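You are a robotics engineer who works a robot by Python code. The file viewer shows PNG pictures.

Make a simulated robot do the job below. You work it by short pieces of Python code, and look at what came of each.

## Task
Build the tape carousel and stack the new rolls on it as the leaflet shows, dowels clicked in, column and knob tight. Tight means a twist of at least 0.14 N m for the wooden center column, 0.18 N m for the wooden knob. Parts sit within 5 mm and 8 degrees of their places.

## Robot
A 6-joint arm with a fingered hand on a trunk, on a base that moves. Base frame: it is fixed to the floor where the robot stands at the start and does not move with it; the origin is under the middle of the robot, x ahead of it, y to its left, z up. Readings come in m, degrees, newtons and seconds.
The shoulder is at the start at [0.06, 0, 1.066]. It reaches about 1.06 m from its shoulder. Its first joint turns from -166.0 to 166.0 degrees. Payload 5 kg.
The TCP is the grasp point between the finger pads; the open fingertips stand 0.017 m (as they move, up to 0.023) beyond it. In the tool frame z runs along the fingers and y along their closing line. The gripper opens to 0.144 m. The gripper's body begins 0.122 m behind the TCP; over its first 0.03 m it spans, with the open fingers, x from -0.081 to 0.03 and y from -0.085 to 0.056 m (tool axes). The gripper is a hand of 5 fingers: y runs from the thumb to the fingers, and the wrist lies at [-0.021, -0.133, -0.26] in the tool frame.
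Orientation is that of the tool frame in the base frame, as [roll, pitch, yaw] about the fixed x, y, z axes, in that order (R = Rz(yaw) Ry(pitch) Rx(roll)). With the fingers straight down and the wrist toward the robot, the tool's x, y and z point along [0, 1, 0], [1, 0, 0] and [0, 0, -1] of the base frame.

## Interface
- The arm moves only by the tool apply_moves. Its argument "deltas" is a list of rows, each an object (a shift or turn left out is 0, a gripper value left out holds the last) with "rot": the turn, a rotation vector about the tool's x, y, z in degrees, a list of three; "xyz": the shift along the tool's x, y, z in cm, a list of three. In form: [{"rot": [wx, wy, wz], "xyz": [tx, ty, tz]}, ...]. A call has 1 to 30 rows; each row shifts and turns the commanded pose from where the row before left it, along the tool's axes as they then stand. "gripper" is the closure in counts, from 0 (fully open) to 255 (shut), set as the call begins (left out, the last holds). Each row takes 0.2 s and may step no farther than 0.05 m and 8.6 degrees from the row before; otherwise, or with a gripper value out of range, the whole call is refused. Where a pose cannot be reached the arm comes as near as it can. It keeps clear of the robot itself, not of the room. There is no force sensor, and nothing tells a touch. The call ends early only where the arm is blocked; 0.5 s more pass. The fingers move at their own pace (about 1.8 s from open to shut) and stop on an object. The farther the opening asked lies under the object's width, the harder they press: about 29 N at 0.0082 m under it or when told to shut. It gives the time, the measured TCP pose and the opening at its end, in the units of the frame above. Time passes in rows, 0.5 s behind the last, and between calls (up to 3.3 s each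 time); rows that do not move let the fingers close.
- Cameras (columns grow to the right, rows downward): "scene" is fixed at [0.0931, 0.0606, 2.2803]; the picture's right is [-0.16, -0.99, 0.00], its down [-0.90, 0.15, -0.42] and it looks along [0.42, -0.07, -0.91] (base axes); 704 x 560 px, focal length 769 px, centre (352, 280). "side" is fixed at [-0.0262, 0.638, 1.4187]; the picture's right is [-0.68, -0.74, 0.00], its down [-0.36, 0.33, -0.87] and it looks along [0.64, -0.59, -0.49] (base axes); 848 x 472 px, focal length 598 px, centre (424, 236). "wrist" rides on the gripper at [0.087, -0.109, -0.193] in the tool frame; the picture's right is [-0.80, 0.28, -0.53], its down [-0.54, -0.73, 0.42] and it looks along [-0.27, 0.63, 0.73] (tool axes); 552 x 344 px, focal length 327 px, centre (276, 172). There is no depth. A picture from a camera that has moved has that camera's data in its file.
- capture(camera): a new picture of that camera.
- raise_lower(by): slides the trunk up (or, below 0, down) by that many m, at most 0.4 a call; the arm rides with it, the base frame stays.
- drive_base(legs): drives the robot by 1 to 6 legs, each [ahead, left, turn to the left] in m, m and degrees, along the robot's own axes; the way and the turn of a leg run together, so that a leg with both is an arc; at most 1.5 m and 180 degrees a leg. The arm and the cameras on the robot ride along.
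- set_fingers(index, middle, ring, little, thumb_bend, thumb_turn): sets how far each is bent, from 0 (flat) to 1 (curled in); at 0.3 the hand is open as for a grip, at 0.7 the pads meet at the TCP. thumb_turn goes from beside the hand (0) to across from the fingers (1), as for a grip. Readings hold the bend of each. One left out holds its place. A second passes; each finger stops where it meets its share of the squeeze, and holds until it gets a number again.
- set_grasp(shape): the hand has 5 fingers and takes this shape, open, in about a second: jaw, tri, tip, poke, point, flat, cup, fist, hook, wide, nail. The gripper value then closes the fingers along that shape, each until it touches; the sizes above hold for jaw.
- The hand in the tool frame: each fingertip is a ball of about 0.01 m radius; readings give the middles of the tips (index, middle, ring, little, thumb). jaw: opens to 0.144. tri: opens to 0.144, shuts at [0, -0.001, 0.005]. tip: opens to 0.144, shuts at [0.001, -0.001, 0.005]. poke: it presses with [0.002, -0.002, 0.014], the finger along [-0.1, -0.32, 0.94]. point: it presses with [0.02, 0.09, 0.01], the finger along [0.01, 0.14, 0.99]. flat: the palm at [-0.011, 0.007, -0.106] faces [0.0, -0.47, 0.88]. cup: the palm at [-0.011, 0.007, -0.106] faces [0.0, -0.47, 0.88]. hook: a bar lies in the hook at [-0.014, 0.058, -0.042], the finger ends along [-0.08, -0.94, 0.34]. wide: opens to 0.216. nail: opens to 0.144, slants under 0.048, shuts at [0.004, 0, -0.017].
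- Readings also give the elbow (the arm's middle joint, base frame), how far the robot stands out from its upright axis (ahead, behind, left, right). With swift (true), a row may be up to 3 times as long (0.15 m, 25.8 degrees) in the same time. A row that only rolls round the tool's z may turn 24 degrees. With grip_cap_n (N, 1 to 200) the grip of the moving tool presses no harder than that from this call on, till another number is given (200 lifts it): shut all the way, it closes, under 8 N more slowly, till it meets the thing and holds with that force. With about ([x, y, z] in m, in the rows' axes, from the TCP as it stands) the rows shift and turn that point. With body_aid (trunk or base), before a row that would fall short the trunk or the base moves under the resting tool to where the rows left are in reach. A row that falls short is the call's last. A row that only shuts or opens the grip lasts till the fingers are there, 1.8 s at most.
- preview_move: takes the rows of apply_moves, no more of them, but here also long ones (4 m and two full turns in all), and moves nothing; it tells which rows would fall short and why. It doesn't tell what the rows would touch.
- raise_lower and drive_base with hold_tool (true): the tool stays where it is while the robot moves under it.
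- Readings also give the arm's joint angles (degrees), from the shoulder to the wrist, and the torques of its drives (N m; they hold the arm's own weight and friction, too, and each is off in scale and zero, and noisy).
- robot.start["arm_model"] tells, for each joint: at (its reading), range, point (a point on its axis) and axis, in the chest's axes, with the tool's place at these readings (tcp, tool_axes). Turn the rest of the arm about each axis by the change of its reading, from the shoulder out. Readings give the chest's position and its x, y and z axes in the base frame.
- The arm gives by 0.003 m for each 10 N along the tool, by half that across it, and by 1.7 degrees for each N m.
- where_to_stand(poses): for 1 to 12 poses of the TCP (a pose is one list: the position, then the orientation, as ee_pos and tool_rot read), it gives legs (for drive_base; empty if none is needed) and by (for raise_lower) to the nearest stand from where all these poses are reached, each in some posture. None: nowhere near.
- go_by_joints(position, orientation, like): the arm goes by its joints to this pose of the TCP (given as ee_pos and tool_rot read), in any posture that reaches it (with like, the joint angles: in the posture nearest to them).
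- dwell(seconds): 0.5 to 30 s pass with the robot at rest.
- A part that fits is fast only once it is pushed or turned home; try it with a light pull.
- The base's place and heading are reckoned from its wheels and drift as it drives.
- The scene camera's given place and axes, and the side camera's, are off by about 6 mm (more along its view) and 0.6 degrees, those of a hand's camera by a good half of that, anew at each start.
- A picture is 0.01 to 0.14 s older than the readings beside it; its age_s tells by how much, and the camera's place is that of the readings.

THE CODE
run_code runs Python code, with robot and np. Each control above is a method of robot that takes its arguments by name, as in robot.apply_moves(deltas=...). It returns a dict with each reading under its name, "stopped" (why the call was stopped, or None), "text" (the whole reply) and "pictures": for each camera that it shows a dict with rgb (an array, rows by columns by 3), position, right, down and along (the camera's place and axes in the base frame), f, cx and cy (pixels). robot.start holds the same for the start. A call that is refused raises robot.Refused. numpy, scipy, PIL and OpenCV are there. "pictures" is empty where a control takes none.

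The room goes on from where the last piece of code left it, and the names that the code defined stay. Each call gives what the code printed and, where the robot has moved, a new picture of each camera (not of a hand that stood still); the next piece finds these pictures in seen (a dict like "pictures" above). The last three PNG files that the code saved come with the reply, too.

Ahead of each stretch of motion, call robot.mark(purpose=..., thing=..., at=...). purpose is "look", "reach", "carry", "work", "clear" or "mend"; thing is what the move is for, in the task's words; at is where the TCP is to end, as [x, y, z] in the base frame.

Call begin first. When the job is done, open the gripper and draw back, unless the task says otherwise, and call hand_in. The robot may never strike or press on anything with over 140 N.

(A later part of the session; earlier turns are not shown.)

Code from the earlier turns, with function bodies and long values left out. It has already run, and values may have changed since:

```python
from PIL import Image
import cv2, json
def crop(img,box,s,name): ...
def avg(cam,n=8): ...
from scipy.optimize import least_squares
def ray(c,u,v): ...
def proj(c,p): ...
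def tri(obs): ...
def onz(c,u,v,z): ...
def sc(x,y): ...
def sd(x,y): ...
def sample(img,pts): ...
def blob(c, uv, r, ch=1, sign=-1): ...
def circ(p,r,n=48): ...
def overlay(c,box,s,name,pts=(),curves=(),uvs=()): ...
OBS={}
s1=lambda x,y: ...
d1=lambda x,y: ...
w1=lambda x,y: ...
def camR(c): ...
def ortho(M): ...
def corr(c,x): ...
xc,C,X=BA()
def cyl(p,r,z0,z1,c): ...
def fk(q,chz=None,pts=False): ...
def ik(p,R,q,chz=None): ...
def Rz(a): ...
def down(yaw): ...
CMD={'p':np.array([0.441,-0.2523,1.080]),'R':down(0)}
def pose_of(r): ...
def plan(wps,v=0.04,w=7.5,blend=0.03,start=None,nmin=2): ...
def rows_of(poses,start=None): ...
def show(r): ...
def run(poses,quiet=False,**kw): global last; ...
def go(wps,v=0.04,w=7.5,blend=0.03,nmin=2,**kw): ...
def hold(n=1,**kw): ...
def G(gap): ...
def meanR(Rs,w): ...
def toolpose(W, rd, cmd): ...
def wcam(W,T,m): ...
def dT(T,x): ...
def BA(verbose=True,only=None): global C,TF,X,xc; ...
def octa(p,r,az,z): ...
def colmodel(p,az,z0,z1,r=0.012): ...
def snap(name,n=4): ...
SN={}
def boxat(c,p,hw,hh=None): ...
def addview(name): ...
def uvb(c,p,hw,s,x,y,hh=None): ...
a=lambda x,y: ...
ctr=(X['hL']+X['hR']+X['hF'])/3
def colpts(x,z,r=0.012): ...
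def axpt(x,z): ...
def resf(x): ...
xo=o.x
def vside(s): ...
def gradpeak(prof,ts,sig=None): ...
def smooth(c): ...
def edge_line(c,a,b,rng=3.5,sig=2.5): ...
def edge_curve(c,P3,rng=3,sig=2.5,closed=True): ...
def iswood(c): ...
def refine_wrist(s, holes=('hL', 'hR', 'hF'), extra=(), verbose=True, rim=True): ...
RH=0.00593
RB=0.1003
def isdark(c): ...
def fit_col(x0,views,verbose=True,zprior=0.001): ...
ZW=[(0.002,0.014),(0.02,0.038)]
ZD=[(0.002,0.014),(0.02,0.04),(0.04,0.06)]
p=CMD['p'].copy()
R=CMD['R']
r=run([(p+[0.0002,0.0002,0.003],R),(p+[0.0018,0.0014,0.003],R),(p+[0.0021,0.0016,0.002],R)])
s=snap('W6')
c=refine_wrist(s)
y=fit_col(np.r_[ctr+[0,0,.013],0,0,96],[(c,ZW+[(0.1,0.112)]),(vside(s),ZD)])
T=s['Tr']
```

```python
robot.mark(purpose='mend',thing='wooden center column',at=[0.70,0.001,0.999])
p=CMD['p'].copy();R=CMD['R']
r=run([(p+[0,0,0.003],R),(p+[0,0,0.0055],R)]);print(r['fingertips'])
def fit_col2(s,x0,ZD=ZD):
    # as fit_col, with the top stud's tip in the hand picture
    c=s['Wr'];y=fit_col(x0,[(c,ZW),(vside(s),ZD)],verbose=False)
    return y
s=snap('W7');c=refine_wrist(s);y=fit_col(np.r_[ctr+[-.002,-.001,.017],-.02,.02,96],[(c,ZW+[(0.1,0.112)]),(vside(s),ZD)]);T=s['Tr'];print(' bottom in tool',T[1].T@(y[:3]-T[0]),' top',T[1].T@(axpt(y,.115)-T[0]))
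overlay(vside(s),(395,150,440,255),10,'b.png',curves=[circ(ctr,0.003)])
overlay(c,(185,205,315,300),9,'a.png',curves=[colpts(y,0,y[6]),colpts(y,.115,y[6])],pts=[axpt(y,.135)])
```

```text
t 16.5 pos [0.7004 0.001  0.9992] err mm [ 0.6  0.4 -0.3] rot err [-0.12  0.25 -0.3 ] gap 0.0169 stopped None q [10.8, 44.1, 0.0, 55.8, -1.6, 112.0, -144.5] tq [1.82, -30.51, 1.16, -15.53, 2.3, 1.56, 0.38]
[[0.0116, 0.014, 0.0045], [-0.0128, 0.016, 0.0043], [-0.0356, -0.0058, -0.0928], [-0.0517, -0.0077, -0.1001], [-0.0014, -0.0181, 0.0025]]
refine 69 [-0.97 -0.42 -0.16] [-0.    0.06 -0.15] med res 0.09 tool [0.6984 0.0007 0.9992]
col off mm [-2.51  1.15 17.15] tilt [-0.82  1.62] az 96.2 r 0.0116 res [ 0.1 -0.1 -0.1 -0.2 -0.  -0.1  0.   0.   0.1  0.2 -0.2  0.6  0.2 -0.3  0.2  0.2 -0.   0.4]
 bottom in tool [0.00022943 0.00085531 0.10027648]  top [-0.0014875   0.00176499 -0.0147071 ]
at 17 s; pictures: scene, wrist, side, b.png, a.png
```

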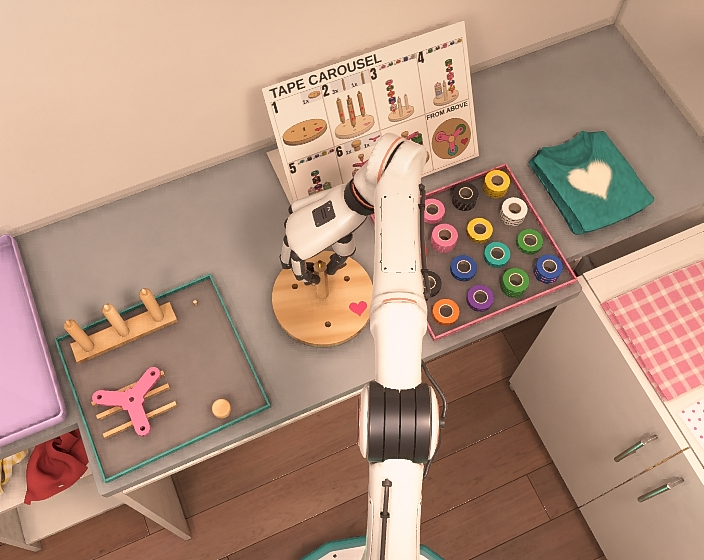

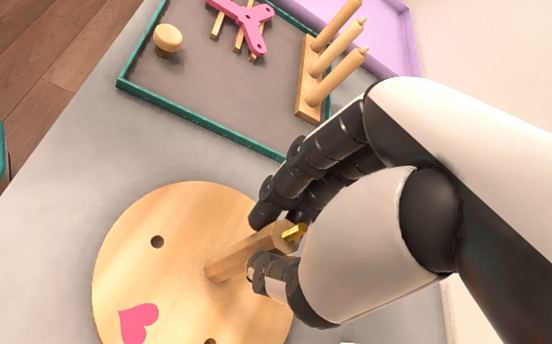

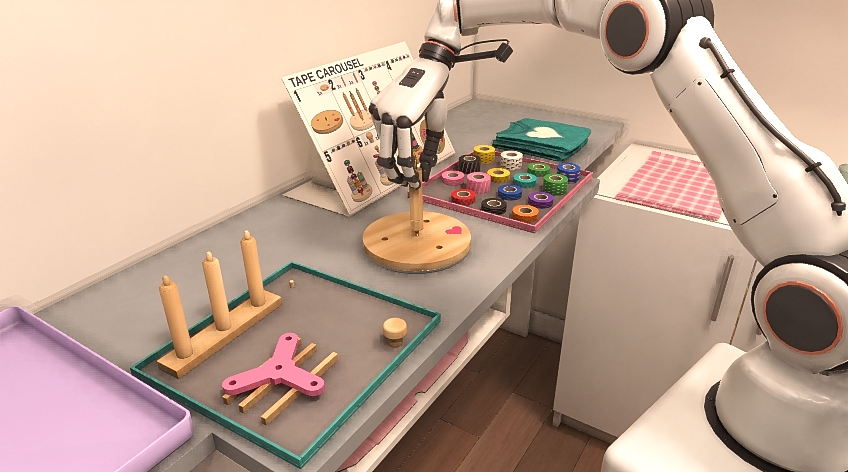

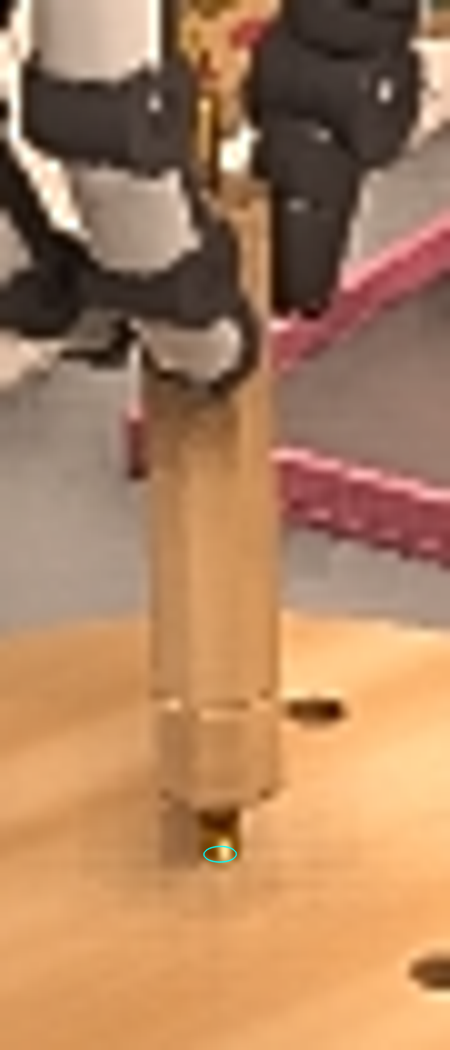

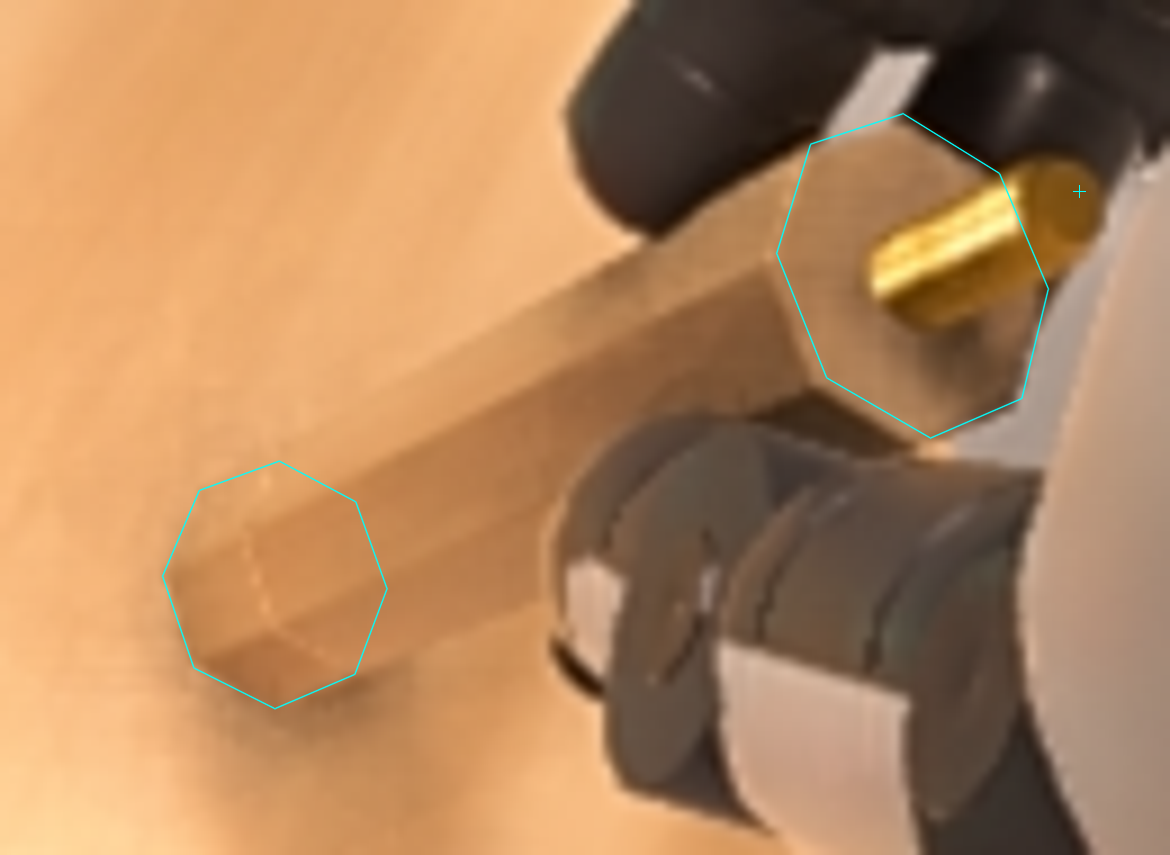

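```python
def fit_col(x0,views,tip=None,verbose=True,zprior=0.001,top=True):
    x=np.array(x0[:6],float);r=0.0116
    for it in range(4):
        E=[]
        for vi,(c,zr) in enumerate(views):
            V=colpts(x,0,r);cp=np.array(c['position']);ce=axpt(x,0)
            fn=[((V[i]+V[(i+1)%8])/2-ce)@(cp-V[i])>0 for i in range(8)]
            for i in range(8):
                if fn[i]!=fn[i-1]:
                    for z0,z1 in zr:
                        u,n,g=edge_line(c,proj(c,colpts(x,z0,r)[i]),proj(c,colpts(x,z1,r)[i]),rng=3 if it<2 else 2)
                        if g>3:E.append((c,i,i,(z0+z1)/2,u,n))
                if fn[i]:
                    for z in ([0,0.115] if (top and vi==0) else [0]):
                        VV=colpts(x,z,r);a,b=proj(c,VV[i]),proj(c,VV[(i+1)%8])
                        if np.linalg.norm(a-b)>3:
                            u,n,g=edge_line(c,a+.2*(b-a),a+.8*(b-a),rng=2.5)
                            if g>3:E.append((c,i,(i+1)%8,z,u,n))
        def f(y):
            return np.r_[[(proj(c,(colpts(y,z,y[6])[i]+colpts(y,z,y[6])[j])/2)-u)@n/0.3 for c,i,j,z,u,n in E],(y[2]-x0[2])/zprior,(y[3:5]-x0[3:5])/0.02,(y[5]-x0[5])/3,(y[6]-0.0116)/0.0005,(proj(views[0][0],axpt(y,.135))-tip)/0.4 if tip is not None else []]
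        o=least_squares(f,np.r_[x,r],loss='soft_l1',f_scale=1,x_scale=[.001]*3+[.01,.01,1,.001]);x=o.x[:6];r=o.x[6]
    if verbose:print('col off mm',np.round((x[:3]-ctr)*1000,2),'tilt',np.degrees(x[3:5]).round(2),'az',x[5].round(1),'r',r.round(4),'res',np.round(o.fun*.3,1))
    return np.r_[x,r]
y=fit_col(np.r_[ctr+[-.0015,.0015,.017],0,0,96],[(c,ZW),(vside(s),[(0.025,0.04),(0.04,0.06)])],tip=np.array([185+1056/9,205+201/9]))
T=s['Tr'];print(' bottom in tool',T[1].T@(y[:3]-T[0]),' top',T[1].T@(axpt(y,.115)-T[0]))
im=s['D']['rgb'].astype(int)
for v in (200,207,222,226,228): print(v,im[v:v+2,406:428].mean(0).sum(1).astype(int))
overlay(vside(s),(400,190,435,245),18,'b.png',curves=[circ(ctr,0.003),colpts(y,0,y[6]),colpts(y,.05,y[6])])
overlay(c,(185,205,315,300),9,'a.png',curves=[colpts(y,0,y[6]),colpts(y,.115,y[6])],pts=[axpt(y,.135)])
```

```text
col off mm [-2.5   1.23 17.02] tilt [-0.26  1.43] az 96.4 r 0.0115 res [ 0.1 -0.  -0.2  1.1 -0.  -0.1 -0.1 -0.   0.   0.   0.2 -0.2  0.3 -0.   0.3  0.2  0.4  0.  -0.1  0.4  0.  -0.   1.1  0.1]
 bottom in tool [0.00021273 0.00093233 0.10040342]  top [-0.00102935  0.0007554  -0.01458974]
200 [427 411 408 401 388 390 378 424 456 449 436 429 440 437 440 437 423 317 242 271 344 360]
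207 [458 460 455 464 387 414 412 418 483 477 463 456 444 453 455 441 423 439 465 463 459 450]
222 [477 473 471 485 426 373 371 361 392 419 411 402 401 438 467 455 436 546 537 474 478 483]
226 [482 459 448 435 404 382 373 355 392 426 414 404 407 418 448 439 417 506 559 555 563 568]
228 [435 414 405 398 394 336 367 371 393 423 416 408 414 428 436 346 414 527 560 566 573 575]
at 17 s; pictures: b.png, a.png
```

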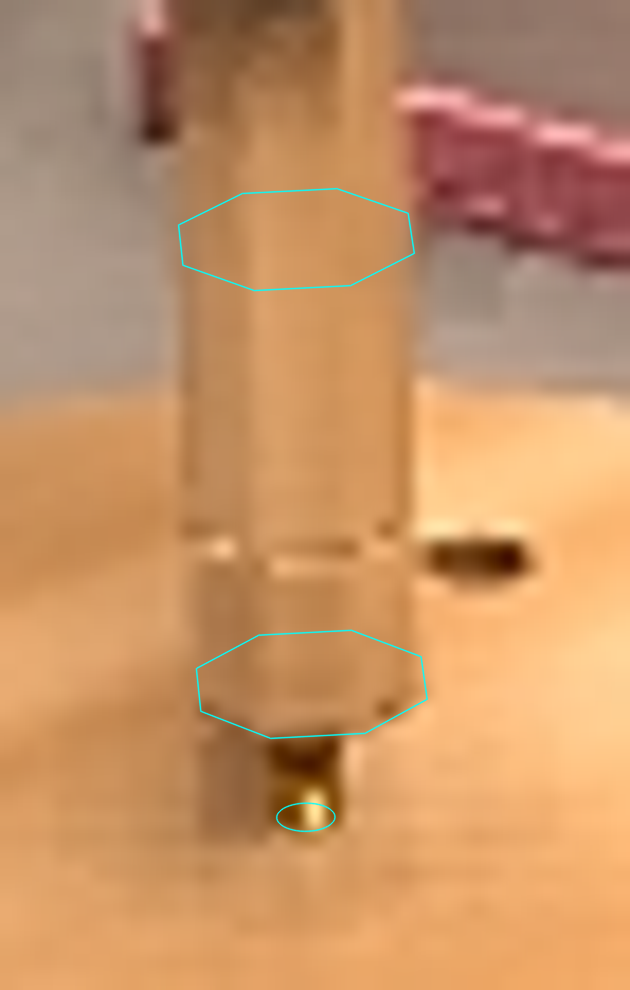

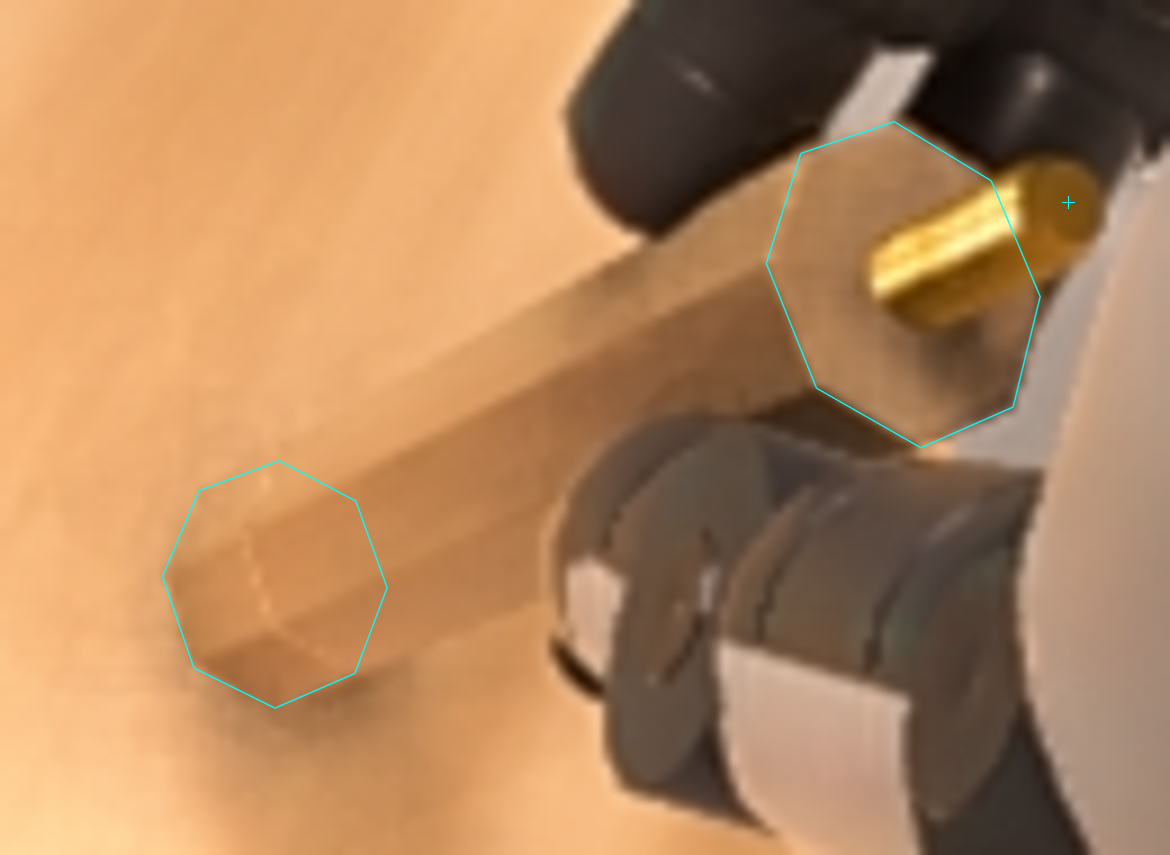

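```python
robot.mark(purpose='carry',thing='wooden center column',at=[0.7015,-0.0015,0.992])
p=CMD['p'].copy();R=CMD['R']
r=run([(p+[0.001,-0.001,-0.0005],R),(p+[0.0017,-0.002,-0.001],R)])
def colcheck(name,z,tip=np.array([185+1060/9,205+201/9]),az=96):
    s=snap(name);c=refine_wrist(s)
    y=fit_col(np.r_[ctr+[0,0,z],0,0.01,az],[(c,ZW),(vside(s),[(0.025,0.04),(0.04,0.06)])],tip=tip)
    T=s['Tr'];print(' bottom in tool',T[1].T@(y[:3]-T[0]),' top',T[1].T@(axpt(y,.115)-T[0]))
    overlay(vside(s),(400,190,435,245),14,'b.png',curves=[circ(ctr,0.003),colpts(np.r_[ctr[:2],y[2],0,0,y[5]],0,y[6])])
    overlay(c,(185,205,315,300),7,'a.png',curves=[colpts(y,0,y[6]),colpts(y,.115,y[6])],pts=[axpt(y,.135),np.r_[ctr[:2],y[2]]])
    return s,y
s,y=colcheck('W8',0.016)
```

```text
t 17.1 pos [ 0.7004 -0.0016  0.9973] err mm [-1.1 -0.2 -1.2] rot err [-0.12  0.25 -0.3 ] gap 0.0169 stopped None q [11.0, 44.7, 0.0, 55.1, -1.8, 112.4, -144.7] tq [1.67, -30.67, 1.22, -15.64, 2.51, 1.87, 0.28]
refine 72 [-0.61  0.24 -0.06] [ 0.03  0.06 -0.15] med res 0.08 tool [ 0.7001 -0.0012  0.9973]
col off mm [-0.67 -0.54 14.91] tilt [-0.27  1.44] az 95.6 r 0.0116 res [ 0.  -0.  -0.4  1.   0.  -0.1 -0.2 -0.   0.1 -0.   0.3 -0.1  0.3  0.2  0.3  0.2  0.4 -0.3 -0.1  0.2 -0.  -0.   0.8  0.1]
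 bottom in tool [0.0000368  0.00101512 0.10063681]  top [-0.00122875  0.00092765 -0.01435619]
at 17 s; pictures: scene, wrist, side, b.png, a.png
```

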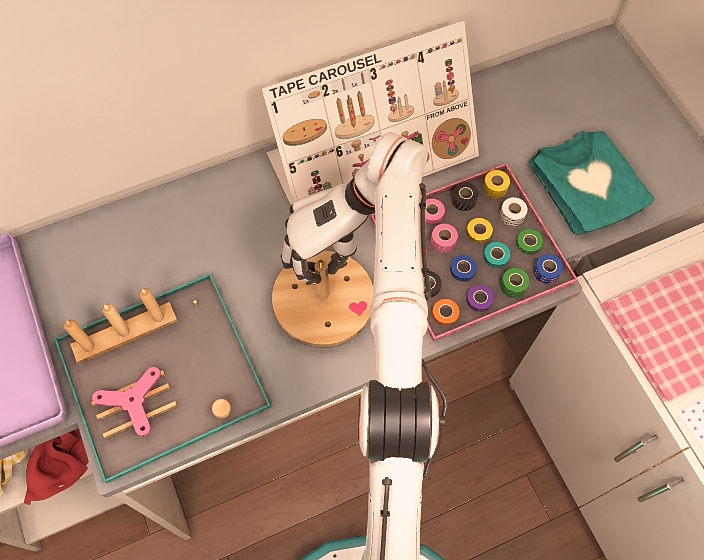

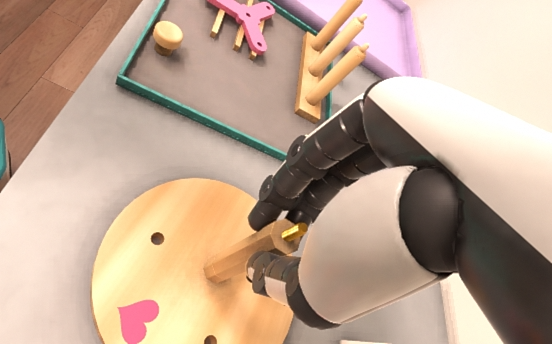

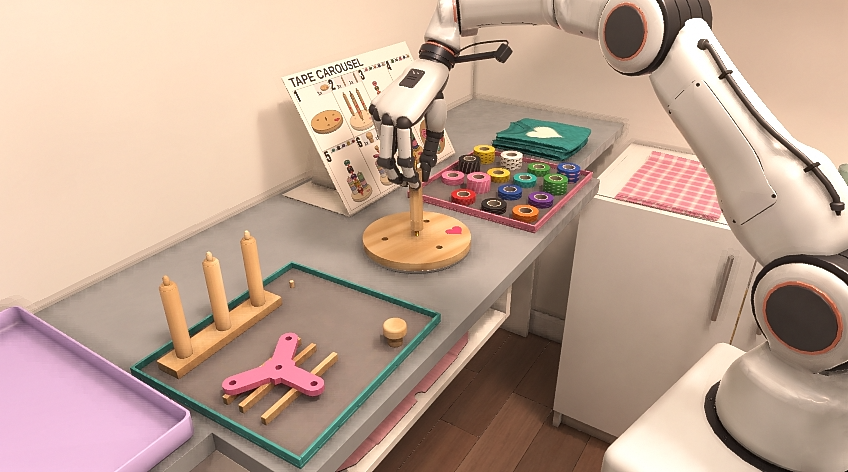

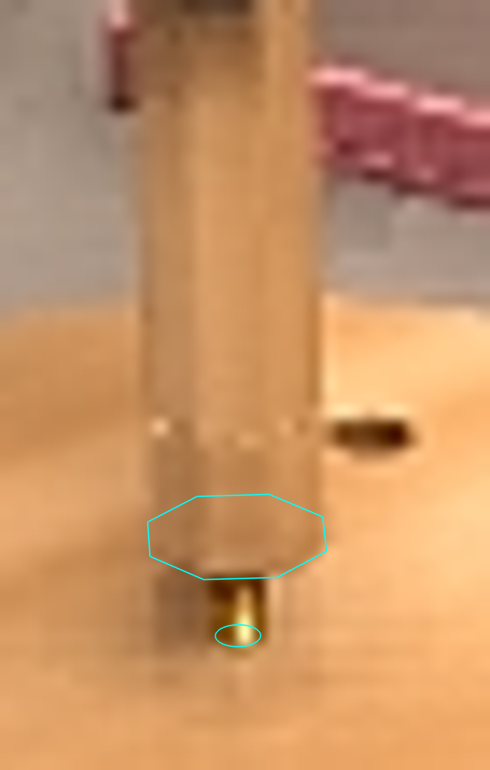

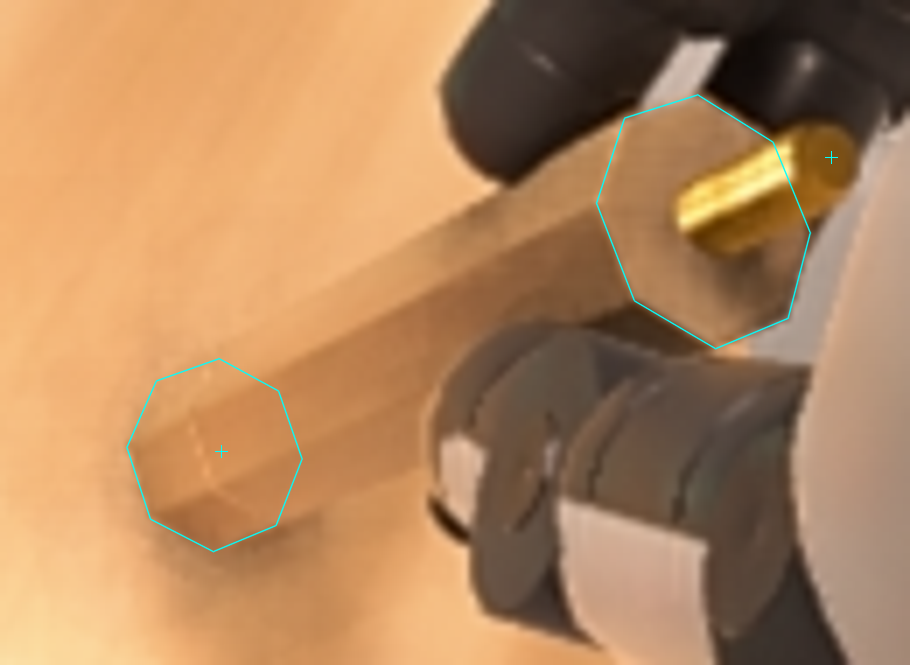

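```python
p=CMD['p'].copy();R=CMD['R']
r=run([(p+[0,0,-0.0015],R),(p+[0,0,-0.0035],R),(p+[0,0,-0.0055],R)]);print(r['fingertips'])
s,y=colcheck('W9',0.0105)
```

```text
t 18.1 pos [ 0.7002 -0.0017  0.9926] err mm [-1.3 -0.3 -0.4] rot err [-0.12  0.25 -0.2 ] gap 0.0169 stopped None q [11.1, 44.5, 0.0, 55.9, -1.3, 111.4, -144.8] tq [1.96, -31.23, 1.38, -14.82, 2.34, 1.76, 0.37]
[[0.0116, 0.014, 0.0045], [-0.0128, 0.016, 0.0043], [-0.0356, -0.0058, -0.0928], [-0.0517, -0.0077, -0.1001], [-0.0014, -0.0181, 0.0025]]
refine 72 [-0.73 -0.05 -0.14] [ 0.04  0.1  -0.17] med res 0.08 tool [ 0.6997 -0.0018  0.9923]
col off mm [-0.11 -0.68 10.3 ] tilt [0.02 0.6 ] az 94.4 r 0.0118 res [-0.2  0.1 -0.1 -1.9 -0.2  0.4 -0.1 -0.   0.2  0.   0.4 -0.   0.5  0.3  0.4  0.2  0.5 -0.1  0.   0.  -0.2  0.1  0.1 -0.4]
 bottom in tool [-0.00097747  0.0014441   0.1002287 ]  top [-0.00047415  0.0008037  -0.01476842]
at 18 s; pictures: scene, wrist, side, b.png, a.png
```

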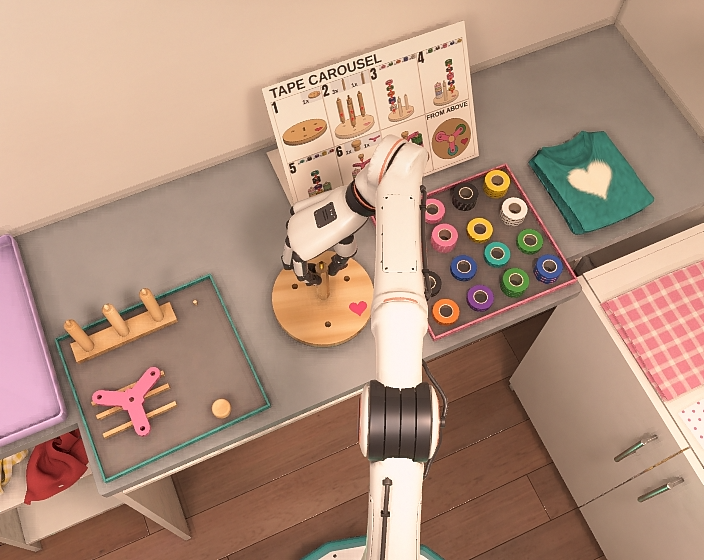

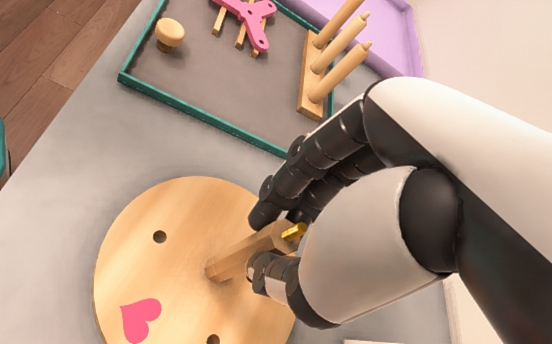

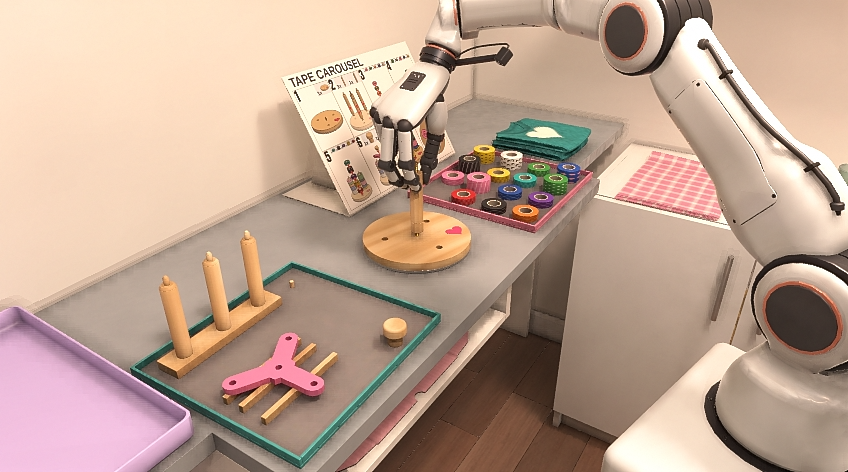

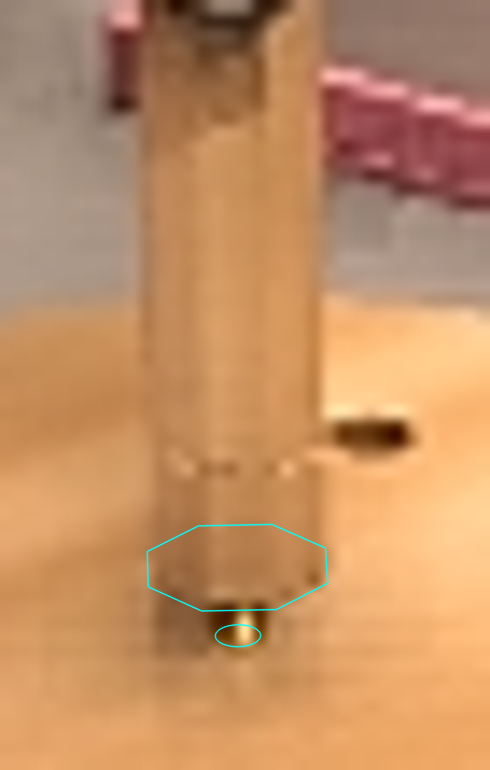

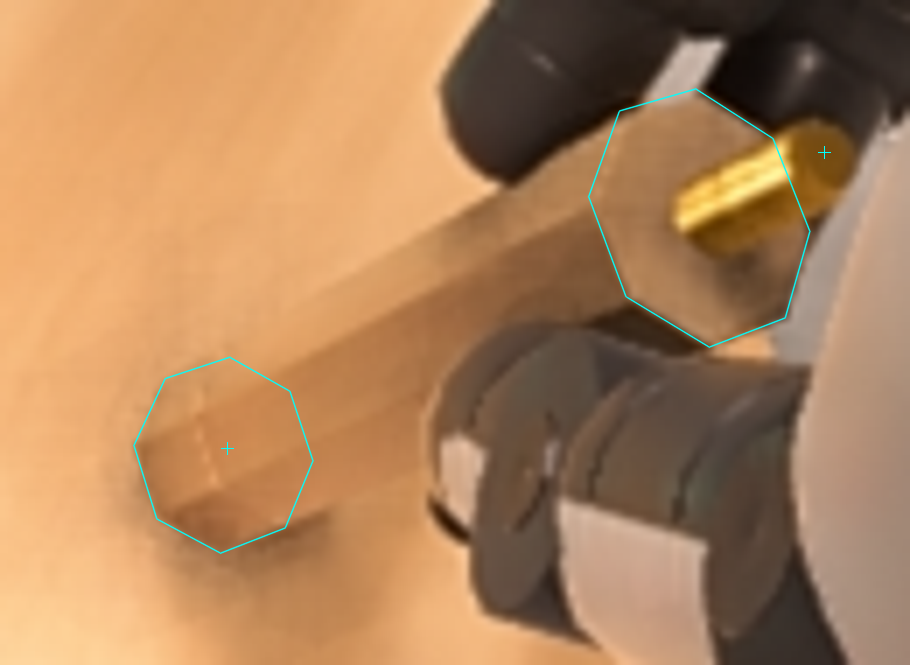

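```python
p=CMD['p'].copy();R=CMD['R']
r=run([(p+[0,0,-0.002],R),(p+[0,0,-0.004],R),(p+[0,0,-0.005],R)]);print(r['fingertips'])
s,y=colcheck('W10',0.007)
```

```text
t 18.9 pos [ 0.6997 -0.0011  0.9878] err mm [-1.8  0.3 -0.2] rot err [-0.03  0.46 -0.2 ] gap 0.0169 stopped None q [11.1, 44.9, 0.0, 56.1, -1.1, 111.0, -144.8] tq [2.09, -31.82, 1.73, -16.19, 2.56, 0.98, 0.18]
[[0.0129, 0.0153, 0.0051], [-0.0127, 0.0158, 0.004], [-0.0356, -0.0058, -0.0928], [-0.0517, -0.0077, -0.1001], [-0.0014, -0.0181, 0.0025]]
refine 74 [-1.38 -0.1  -0.56] [ 0.01  0.09 -0.24] med res 0.09 tool [ 0.699  -0.0014  0.9869]
col off mm [-0.11  0.15  4.5 ] tilt [0.04 0.2 ] az 96.2 r 0.0115 res [-0.   0.1 -0.  -0.  -0.  -0.4 -0.2  0.2  0.1  0.2 -0.6  0.4  0.7 -0.2  0.1  0.1  0.3  0.1 -0.  -0.8  0.  -0.1  0.  -0.  -0.3 -0.9]
 bottom in tool [-0.00197191  0.00178815  0.10060361]  top [-0.00043338  0.00127107 -0.01438493]
at 19 s; pictures: scene, wrist, side, b.png, a.png
```

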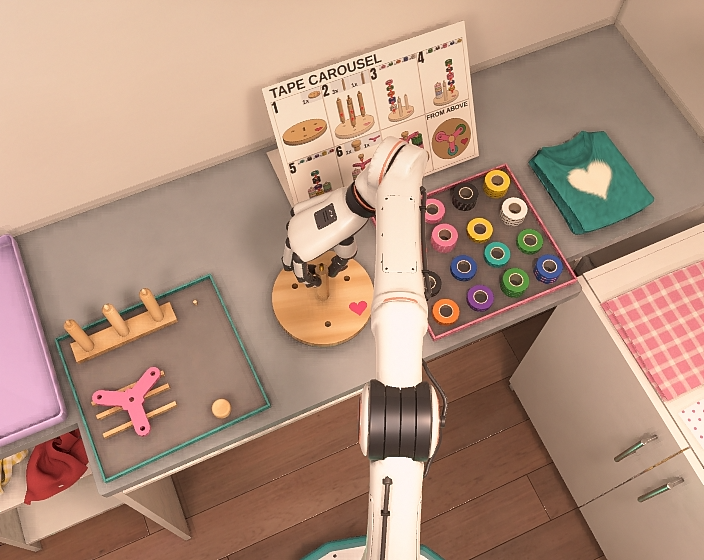

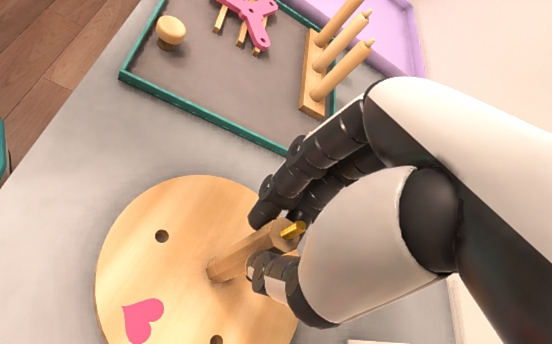

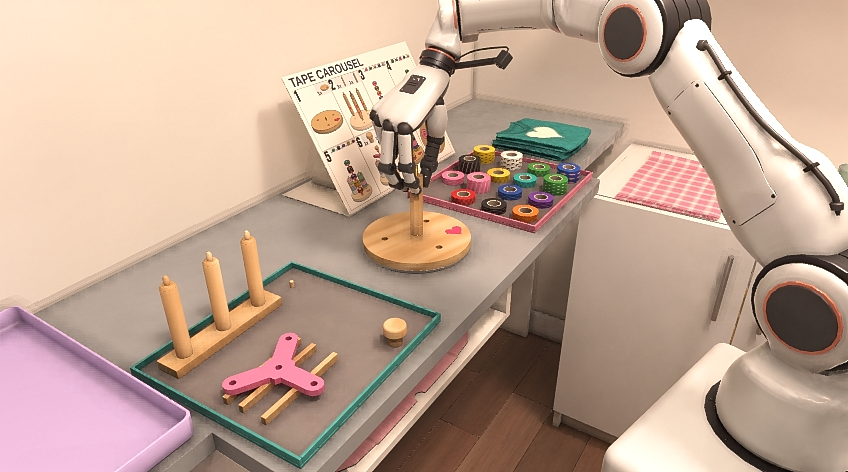

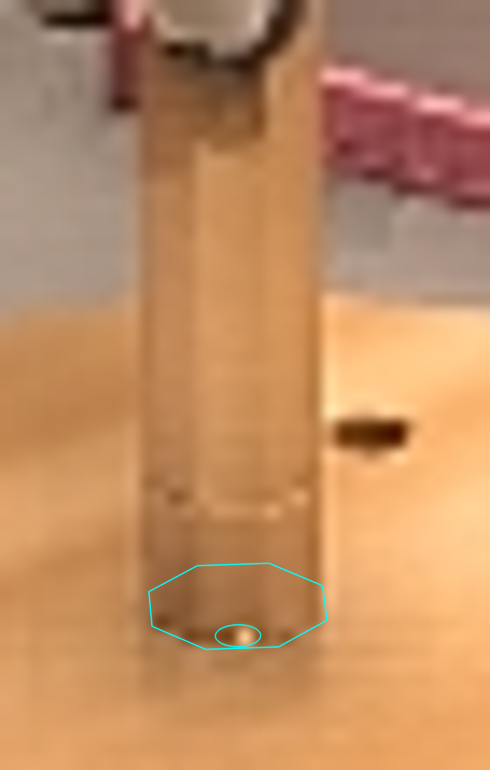

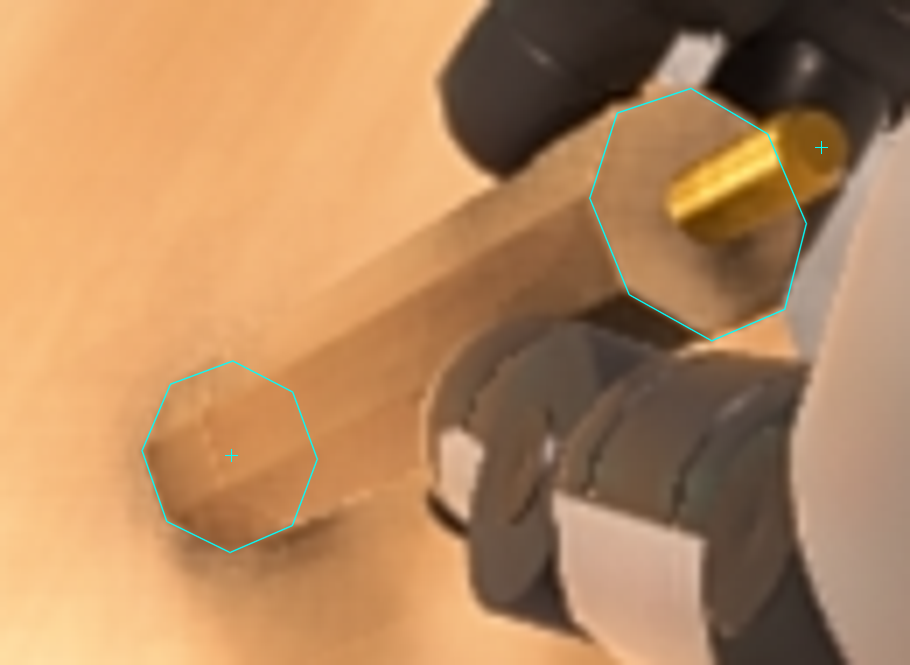

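```python
robot.mark(purpose='work',thing='wooden center column',at=[float(ctr[0]),float(ctr[1]),0.984])
def turn_poses(deg,dz,axis_xy,shift=(0,0),step=8.0):
    n=int(np.ceil(abs(deg)/step))+1;sp=np.ones(n);sp[0]=sp[-1]=0.5;t=np.cumsum(sp)/sp.sum()
    a=np.r_[axis_xy,0];return [(a+Rz(deg*k)@(CMD['p']-a)+np.array([shift[0],shift[1],dz])*k,Rz(deg*k)@CMD['R']) for k in t]
ax=(CMD['p']+CMD['R']@np.array([-0.0007,0.0013,0.005]))[:2];print(ax)
ps=turn_poses(-85,-0.0008,ax,shift=(-0.0012,0.0004))
print(robot.preview_move(deltas=rows_of(ps))['text'])
r=run(ps);print(r['fingertips'])
s,y=colcheck('W11',0.004,tip=None,az=11)
```

```text
[ 0.70205218 -0.00010134]
every row is in reach
fingertips at the last pose, as now bent (base frame): [[0.711, 0.016, 0.982], [0.717, -0.01, 0.983], [0.7, -0.036, 1.08], [0.701, -0.053, 1.086], [0.681, -0.003, 0.984]]
t 21.7 pos [0.6992 0.0001 0.987 ] err mm [-0.3 -0.6 -0.2] rot err [ 0.11 -0.29 -0.1 ] gap 0.0162 stopped None q [5.2, 14.9, 0.0, 101.9, 11.7, 33.2, -38.2] tq [1.23, -22.02, 1.31, -15.64, 0.71, -1.24, 0.37]
[[0.0123, 0.0143, 0.0061], [-0.0123, 0.016, 0.0049], [-0.0356, -0.0058, -0.0928], [-0.0517, -0.0077, -0.1001], [-0.0013, -0.0186, 0.0023]]
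refine 95 [-0.5  -0.17 -0.25] [0.01 0.   0.03] med res 0.12 tool [0.699  0.0005 0.9868]
col off mm [ 0.26 -0.28  4.68] tilt [-0.45  0.07] az 11.6 r 0.0119 res [-0.2  0.2 -0.1 -0.6 -0.1  1.   0.3 -0.1 -0.3 -0.1  0.1  0.1 -0.2 -0.4 -0.1  0.   0.1 -0.5  0.3  0.2 -0.1 -0.1  0.1  0.2]
 bottom in tool [-0.00203723  0.00014596  0.10034151]  top [ 0.0000531   0.00060284 -0.01463858]
at 22 s; pictures: scene, wrist, side, b.png, a.png
```

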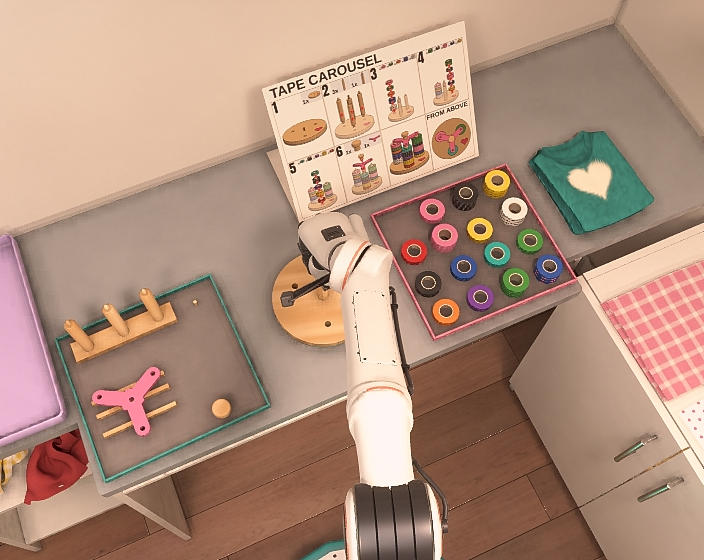

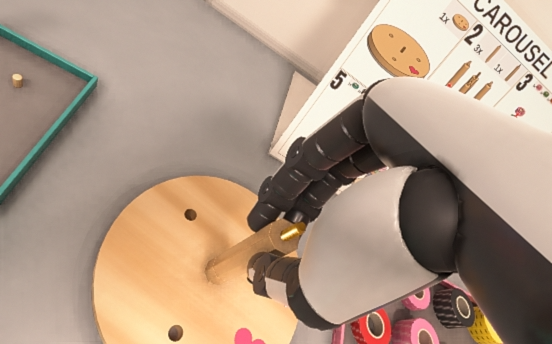

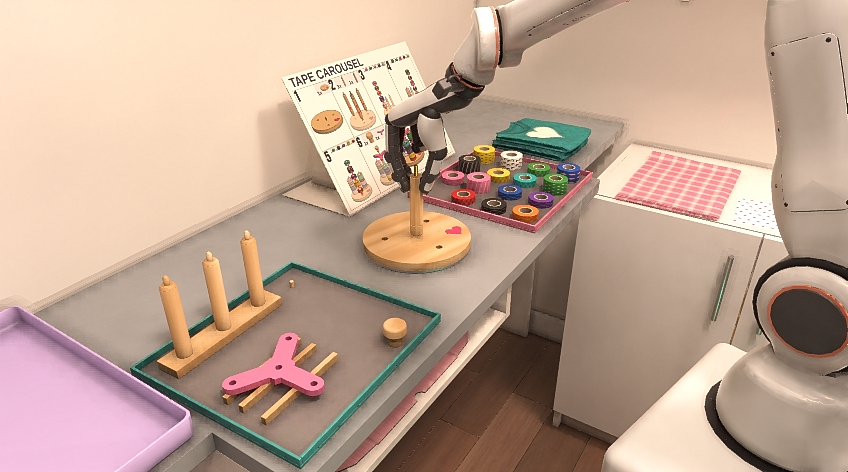

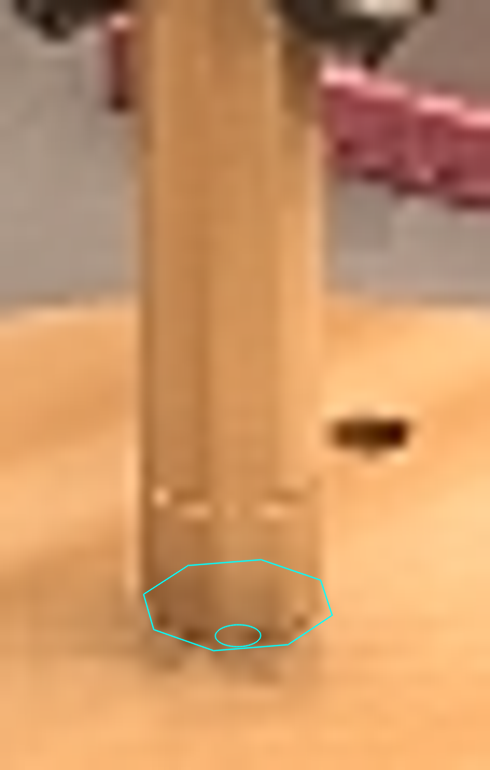

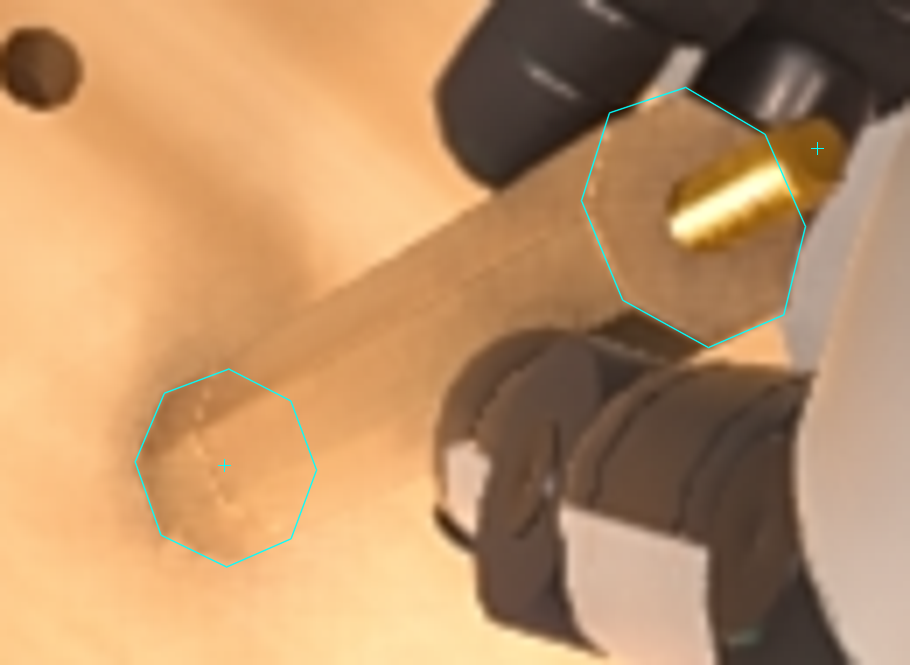

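```python
def vscene(s): return dict(C['S'],rgb=s['S']['rgb'])
def basecheck(s,keys=('hL','hR','hF')):
    for k in keys:
        out=[]
        for c,r_,v in[(vside(s),5.5,'D'),(vscene(s),5,'S')]:
            u0=np.array([uv for vv,uv in OBS[k] if vv==v][0]);out.append(np.round(np.array(blob(c,u0,r_))-u0,2))
        print(k,out)
for n in ['W4','W9','W10','W11']: print(n);basecheck(SN[n])
ims=[np.array(Image.fromarray(SN[n]['D']['rgb']).crop((355,205,480,280)).resize((875,525),Image.BICUBIC)) for n in ['W10','W11']]
Image.fromarray(np.vstack(ims)).save('a.png')
```

```text
W4
hL [array([ 0.11, -0.05]), array([ 0.02, -0.  ])]
hR [array([-1.41,  0.05]), array([-0.01,  0.01])]
hF [array([0.03, 0.05]), array([-0.03,  0.01])]
W9
hL [array([ 0.1 , -0.06]), array([ 0.  , -0.01])]
hR [array([-2.3 ,  0.11]), array([-0.05,  0.  ])]
hF [array([0.03, 0.05]), array([-0.03,  0.02])]
W10
hL [array([-0.02, -0.17]), array([ 0.04, -0.24])]
hR [array([-3.03, -0.09]), array([ 0.03, -0.21])]
hF [array([-0.17, -0.11]), array([-0.04, -0.23])]
W11
hL [array([-0.13, -0.16]), array([0.56, 1.01])]
hR [array([-0.3 , -0.03]), array([-0.65, -0.26])]
hF [array([-0.24, -0.38]), array([-0.03, -0.24])]
at 22 s; pictures: a.png
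```

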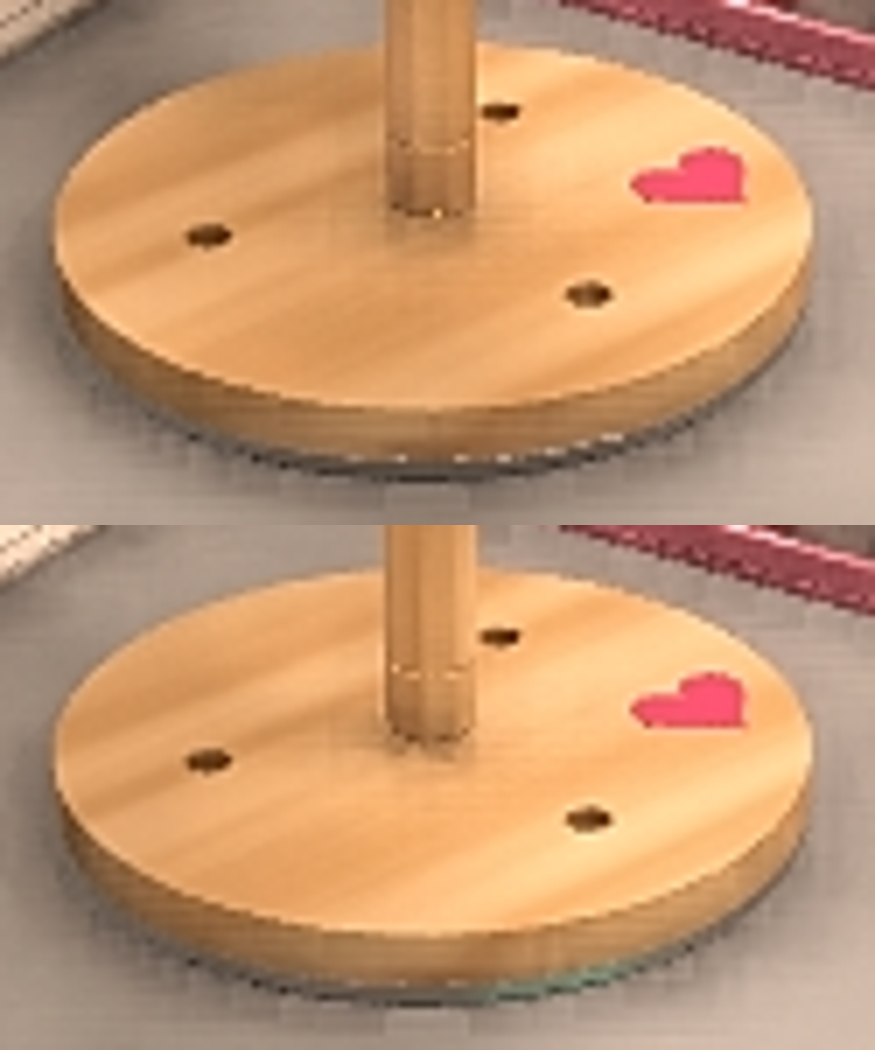

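```python
ax=(CMD['p']+CMD['R']@np.array([-0.0004,0.001,0.005]))[:2];print(ax)
ps=turn_poses(-115,-0.001,ax,shift=(0,0))
print(robot.preview_move(deltas=rows_of(ps))['text'])
r=run(ps);print(r['fingertips'])
s=snap('W12');basecheck(s);c=refine_wrist(s)
y=fit_col(np.r_[ctr+[0,0,.004],0,0,-104],[(c,ZW),(vside(s),[(0.025,0.04),(0.04,0.06)])])
ims=[np.array(Image.fromarray(SN[n]['D']['rgb']).crop((400,150,435,245)).resize((385,1045),Image.BICUBIC)) for n in ['W10','W11','W12']]
Image.fromarray(np.hstack(ims)).save('a.png')
```

```text
[0.70050465 0.00054199]
every row is in reach
fingertips at the last pose, as now bent (base frame): [[0.71, -0.016, 0.98], [0.685, -0.012, 0.98], [0.668, 0.015, 1.078], [0.652, 0.022, 1.085], [0.705, 0.019, 0.982]]
t 25.3 pos [0.7006 0.0009 0.9879] err mm [-0.5 -0.5  1.7] rot err [-0.2  -0.73 -0.2 ] gap 0.0146 stopped None q [-11.7, 39.6, 0.0, 65.0, -70.0, 113.2, 83.7] tq [1.6, -26.05, 1.3, -13.55, -1.21, -0.33, 0.36]
[[0.0123, 0.0143, 0.0061], [-0.0131, 0.0159, 0.0037], [-0.0356, -0.0058, -0.0928], [-0.0517, -0.0077, -0.1001], [0.0003, -0.0191, 0.0028]]
hL [array([-0.14, -0.22]), array([-0.04, -0.23])]
hR [array([-1.01,  0.07]), array([-2.56, -1.34])]
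hF [array([-0.15, -0.17]), array([-0.02, -0.23])]
refine 91 [-1.46 -0.8   0.2 ] [ 0.   -0.01  0.06] med res 0.14 tool [0.6994 0.0005 0.9868]
col off mm [1.27 0.55 1.24] tilt [ 0.68 -1.46] az -99.1 r 0.0113 res [-0.5 -0.1 -0.6 -0.2 -0.1  1.3  1.5 -0.2 -0.1  0.  -0.1  0.  -1.8  0.2 -0.1 -1.   0.3 -0.8  0.2 -0.4  0.5 -0.2]
at 25 s; pictures: scene, wrist, side, a.png
```

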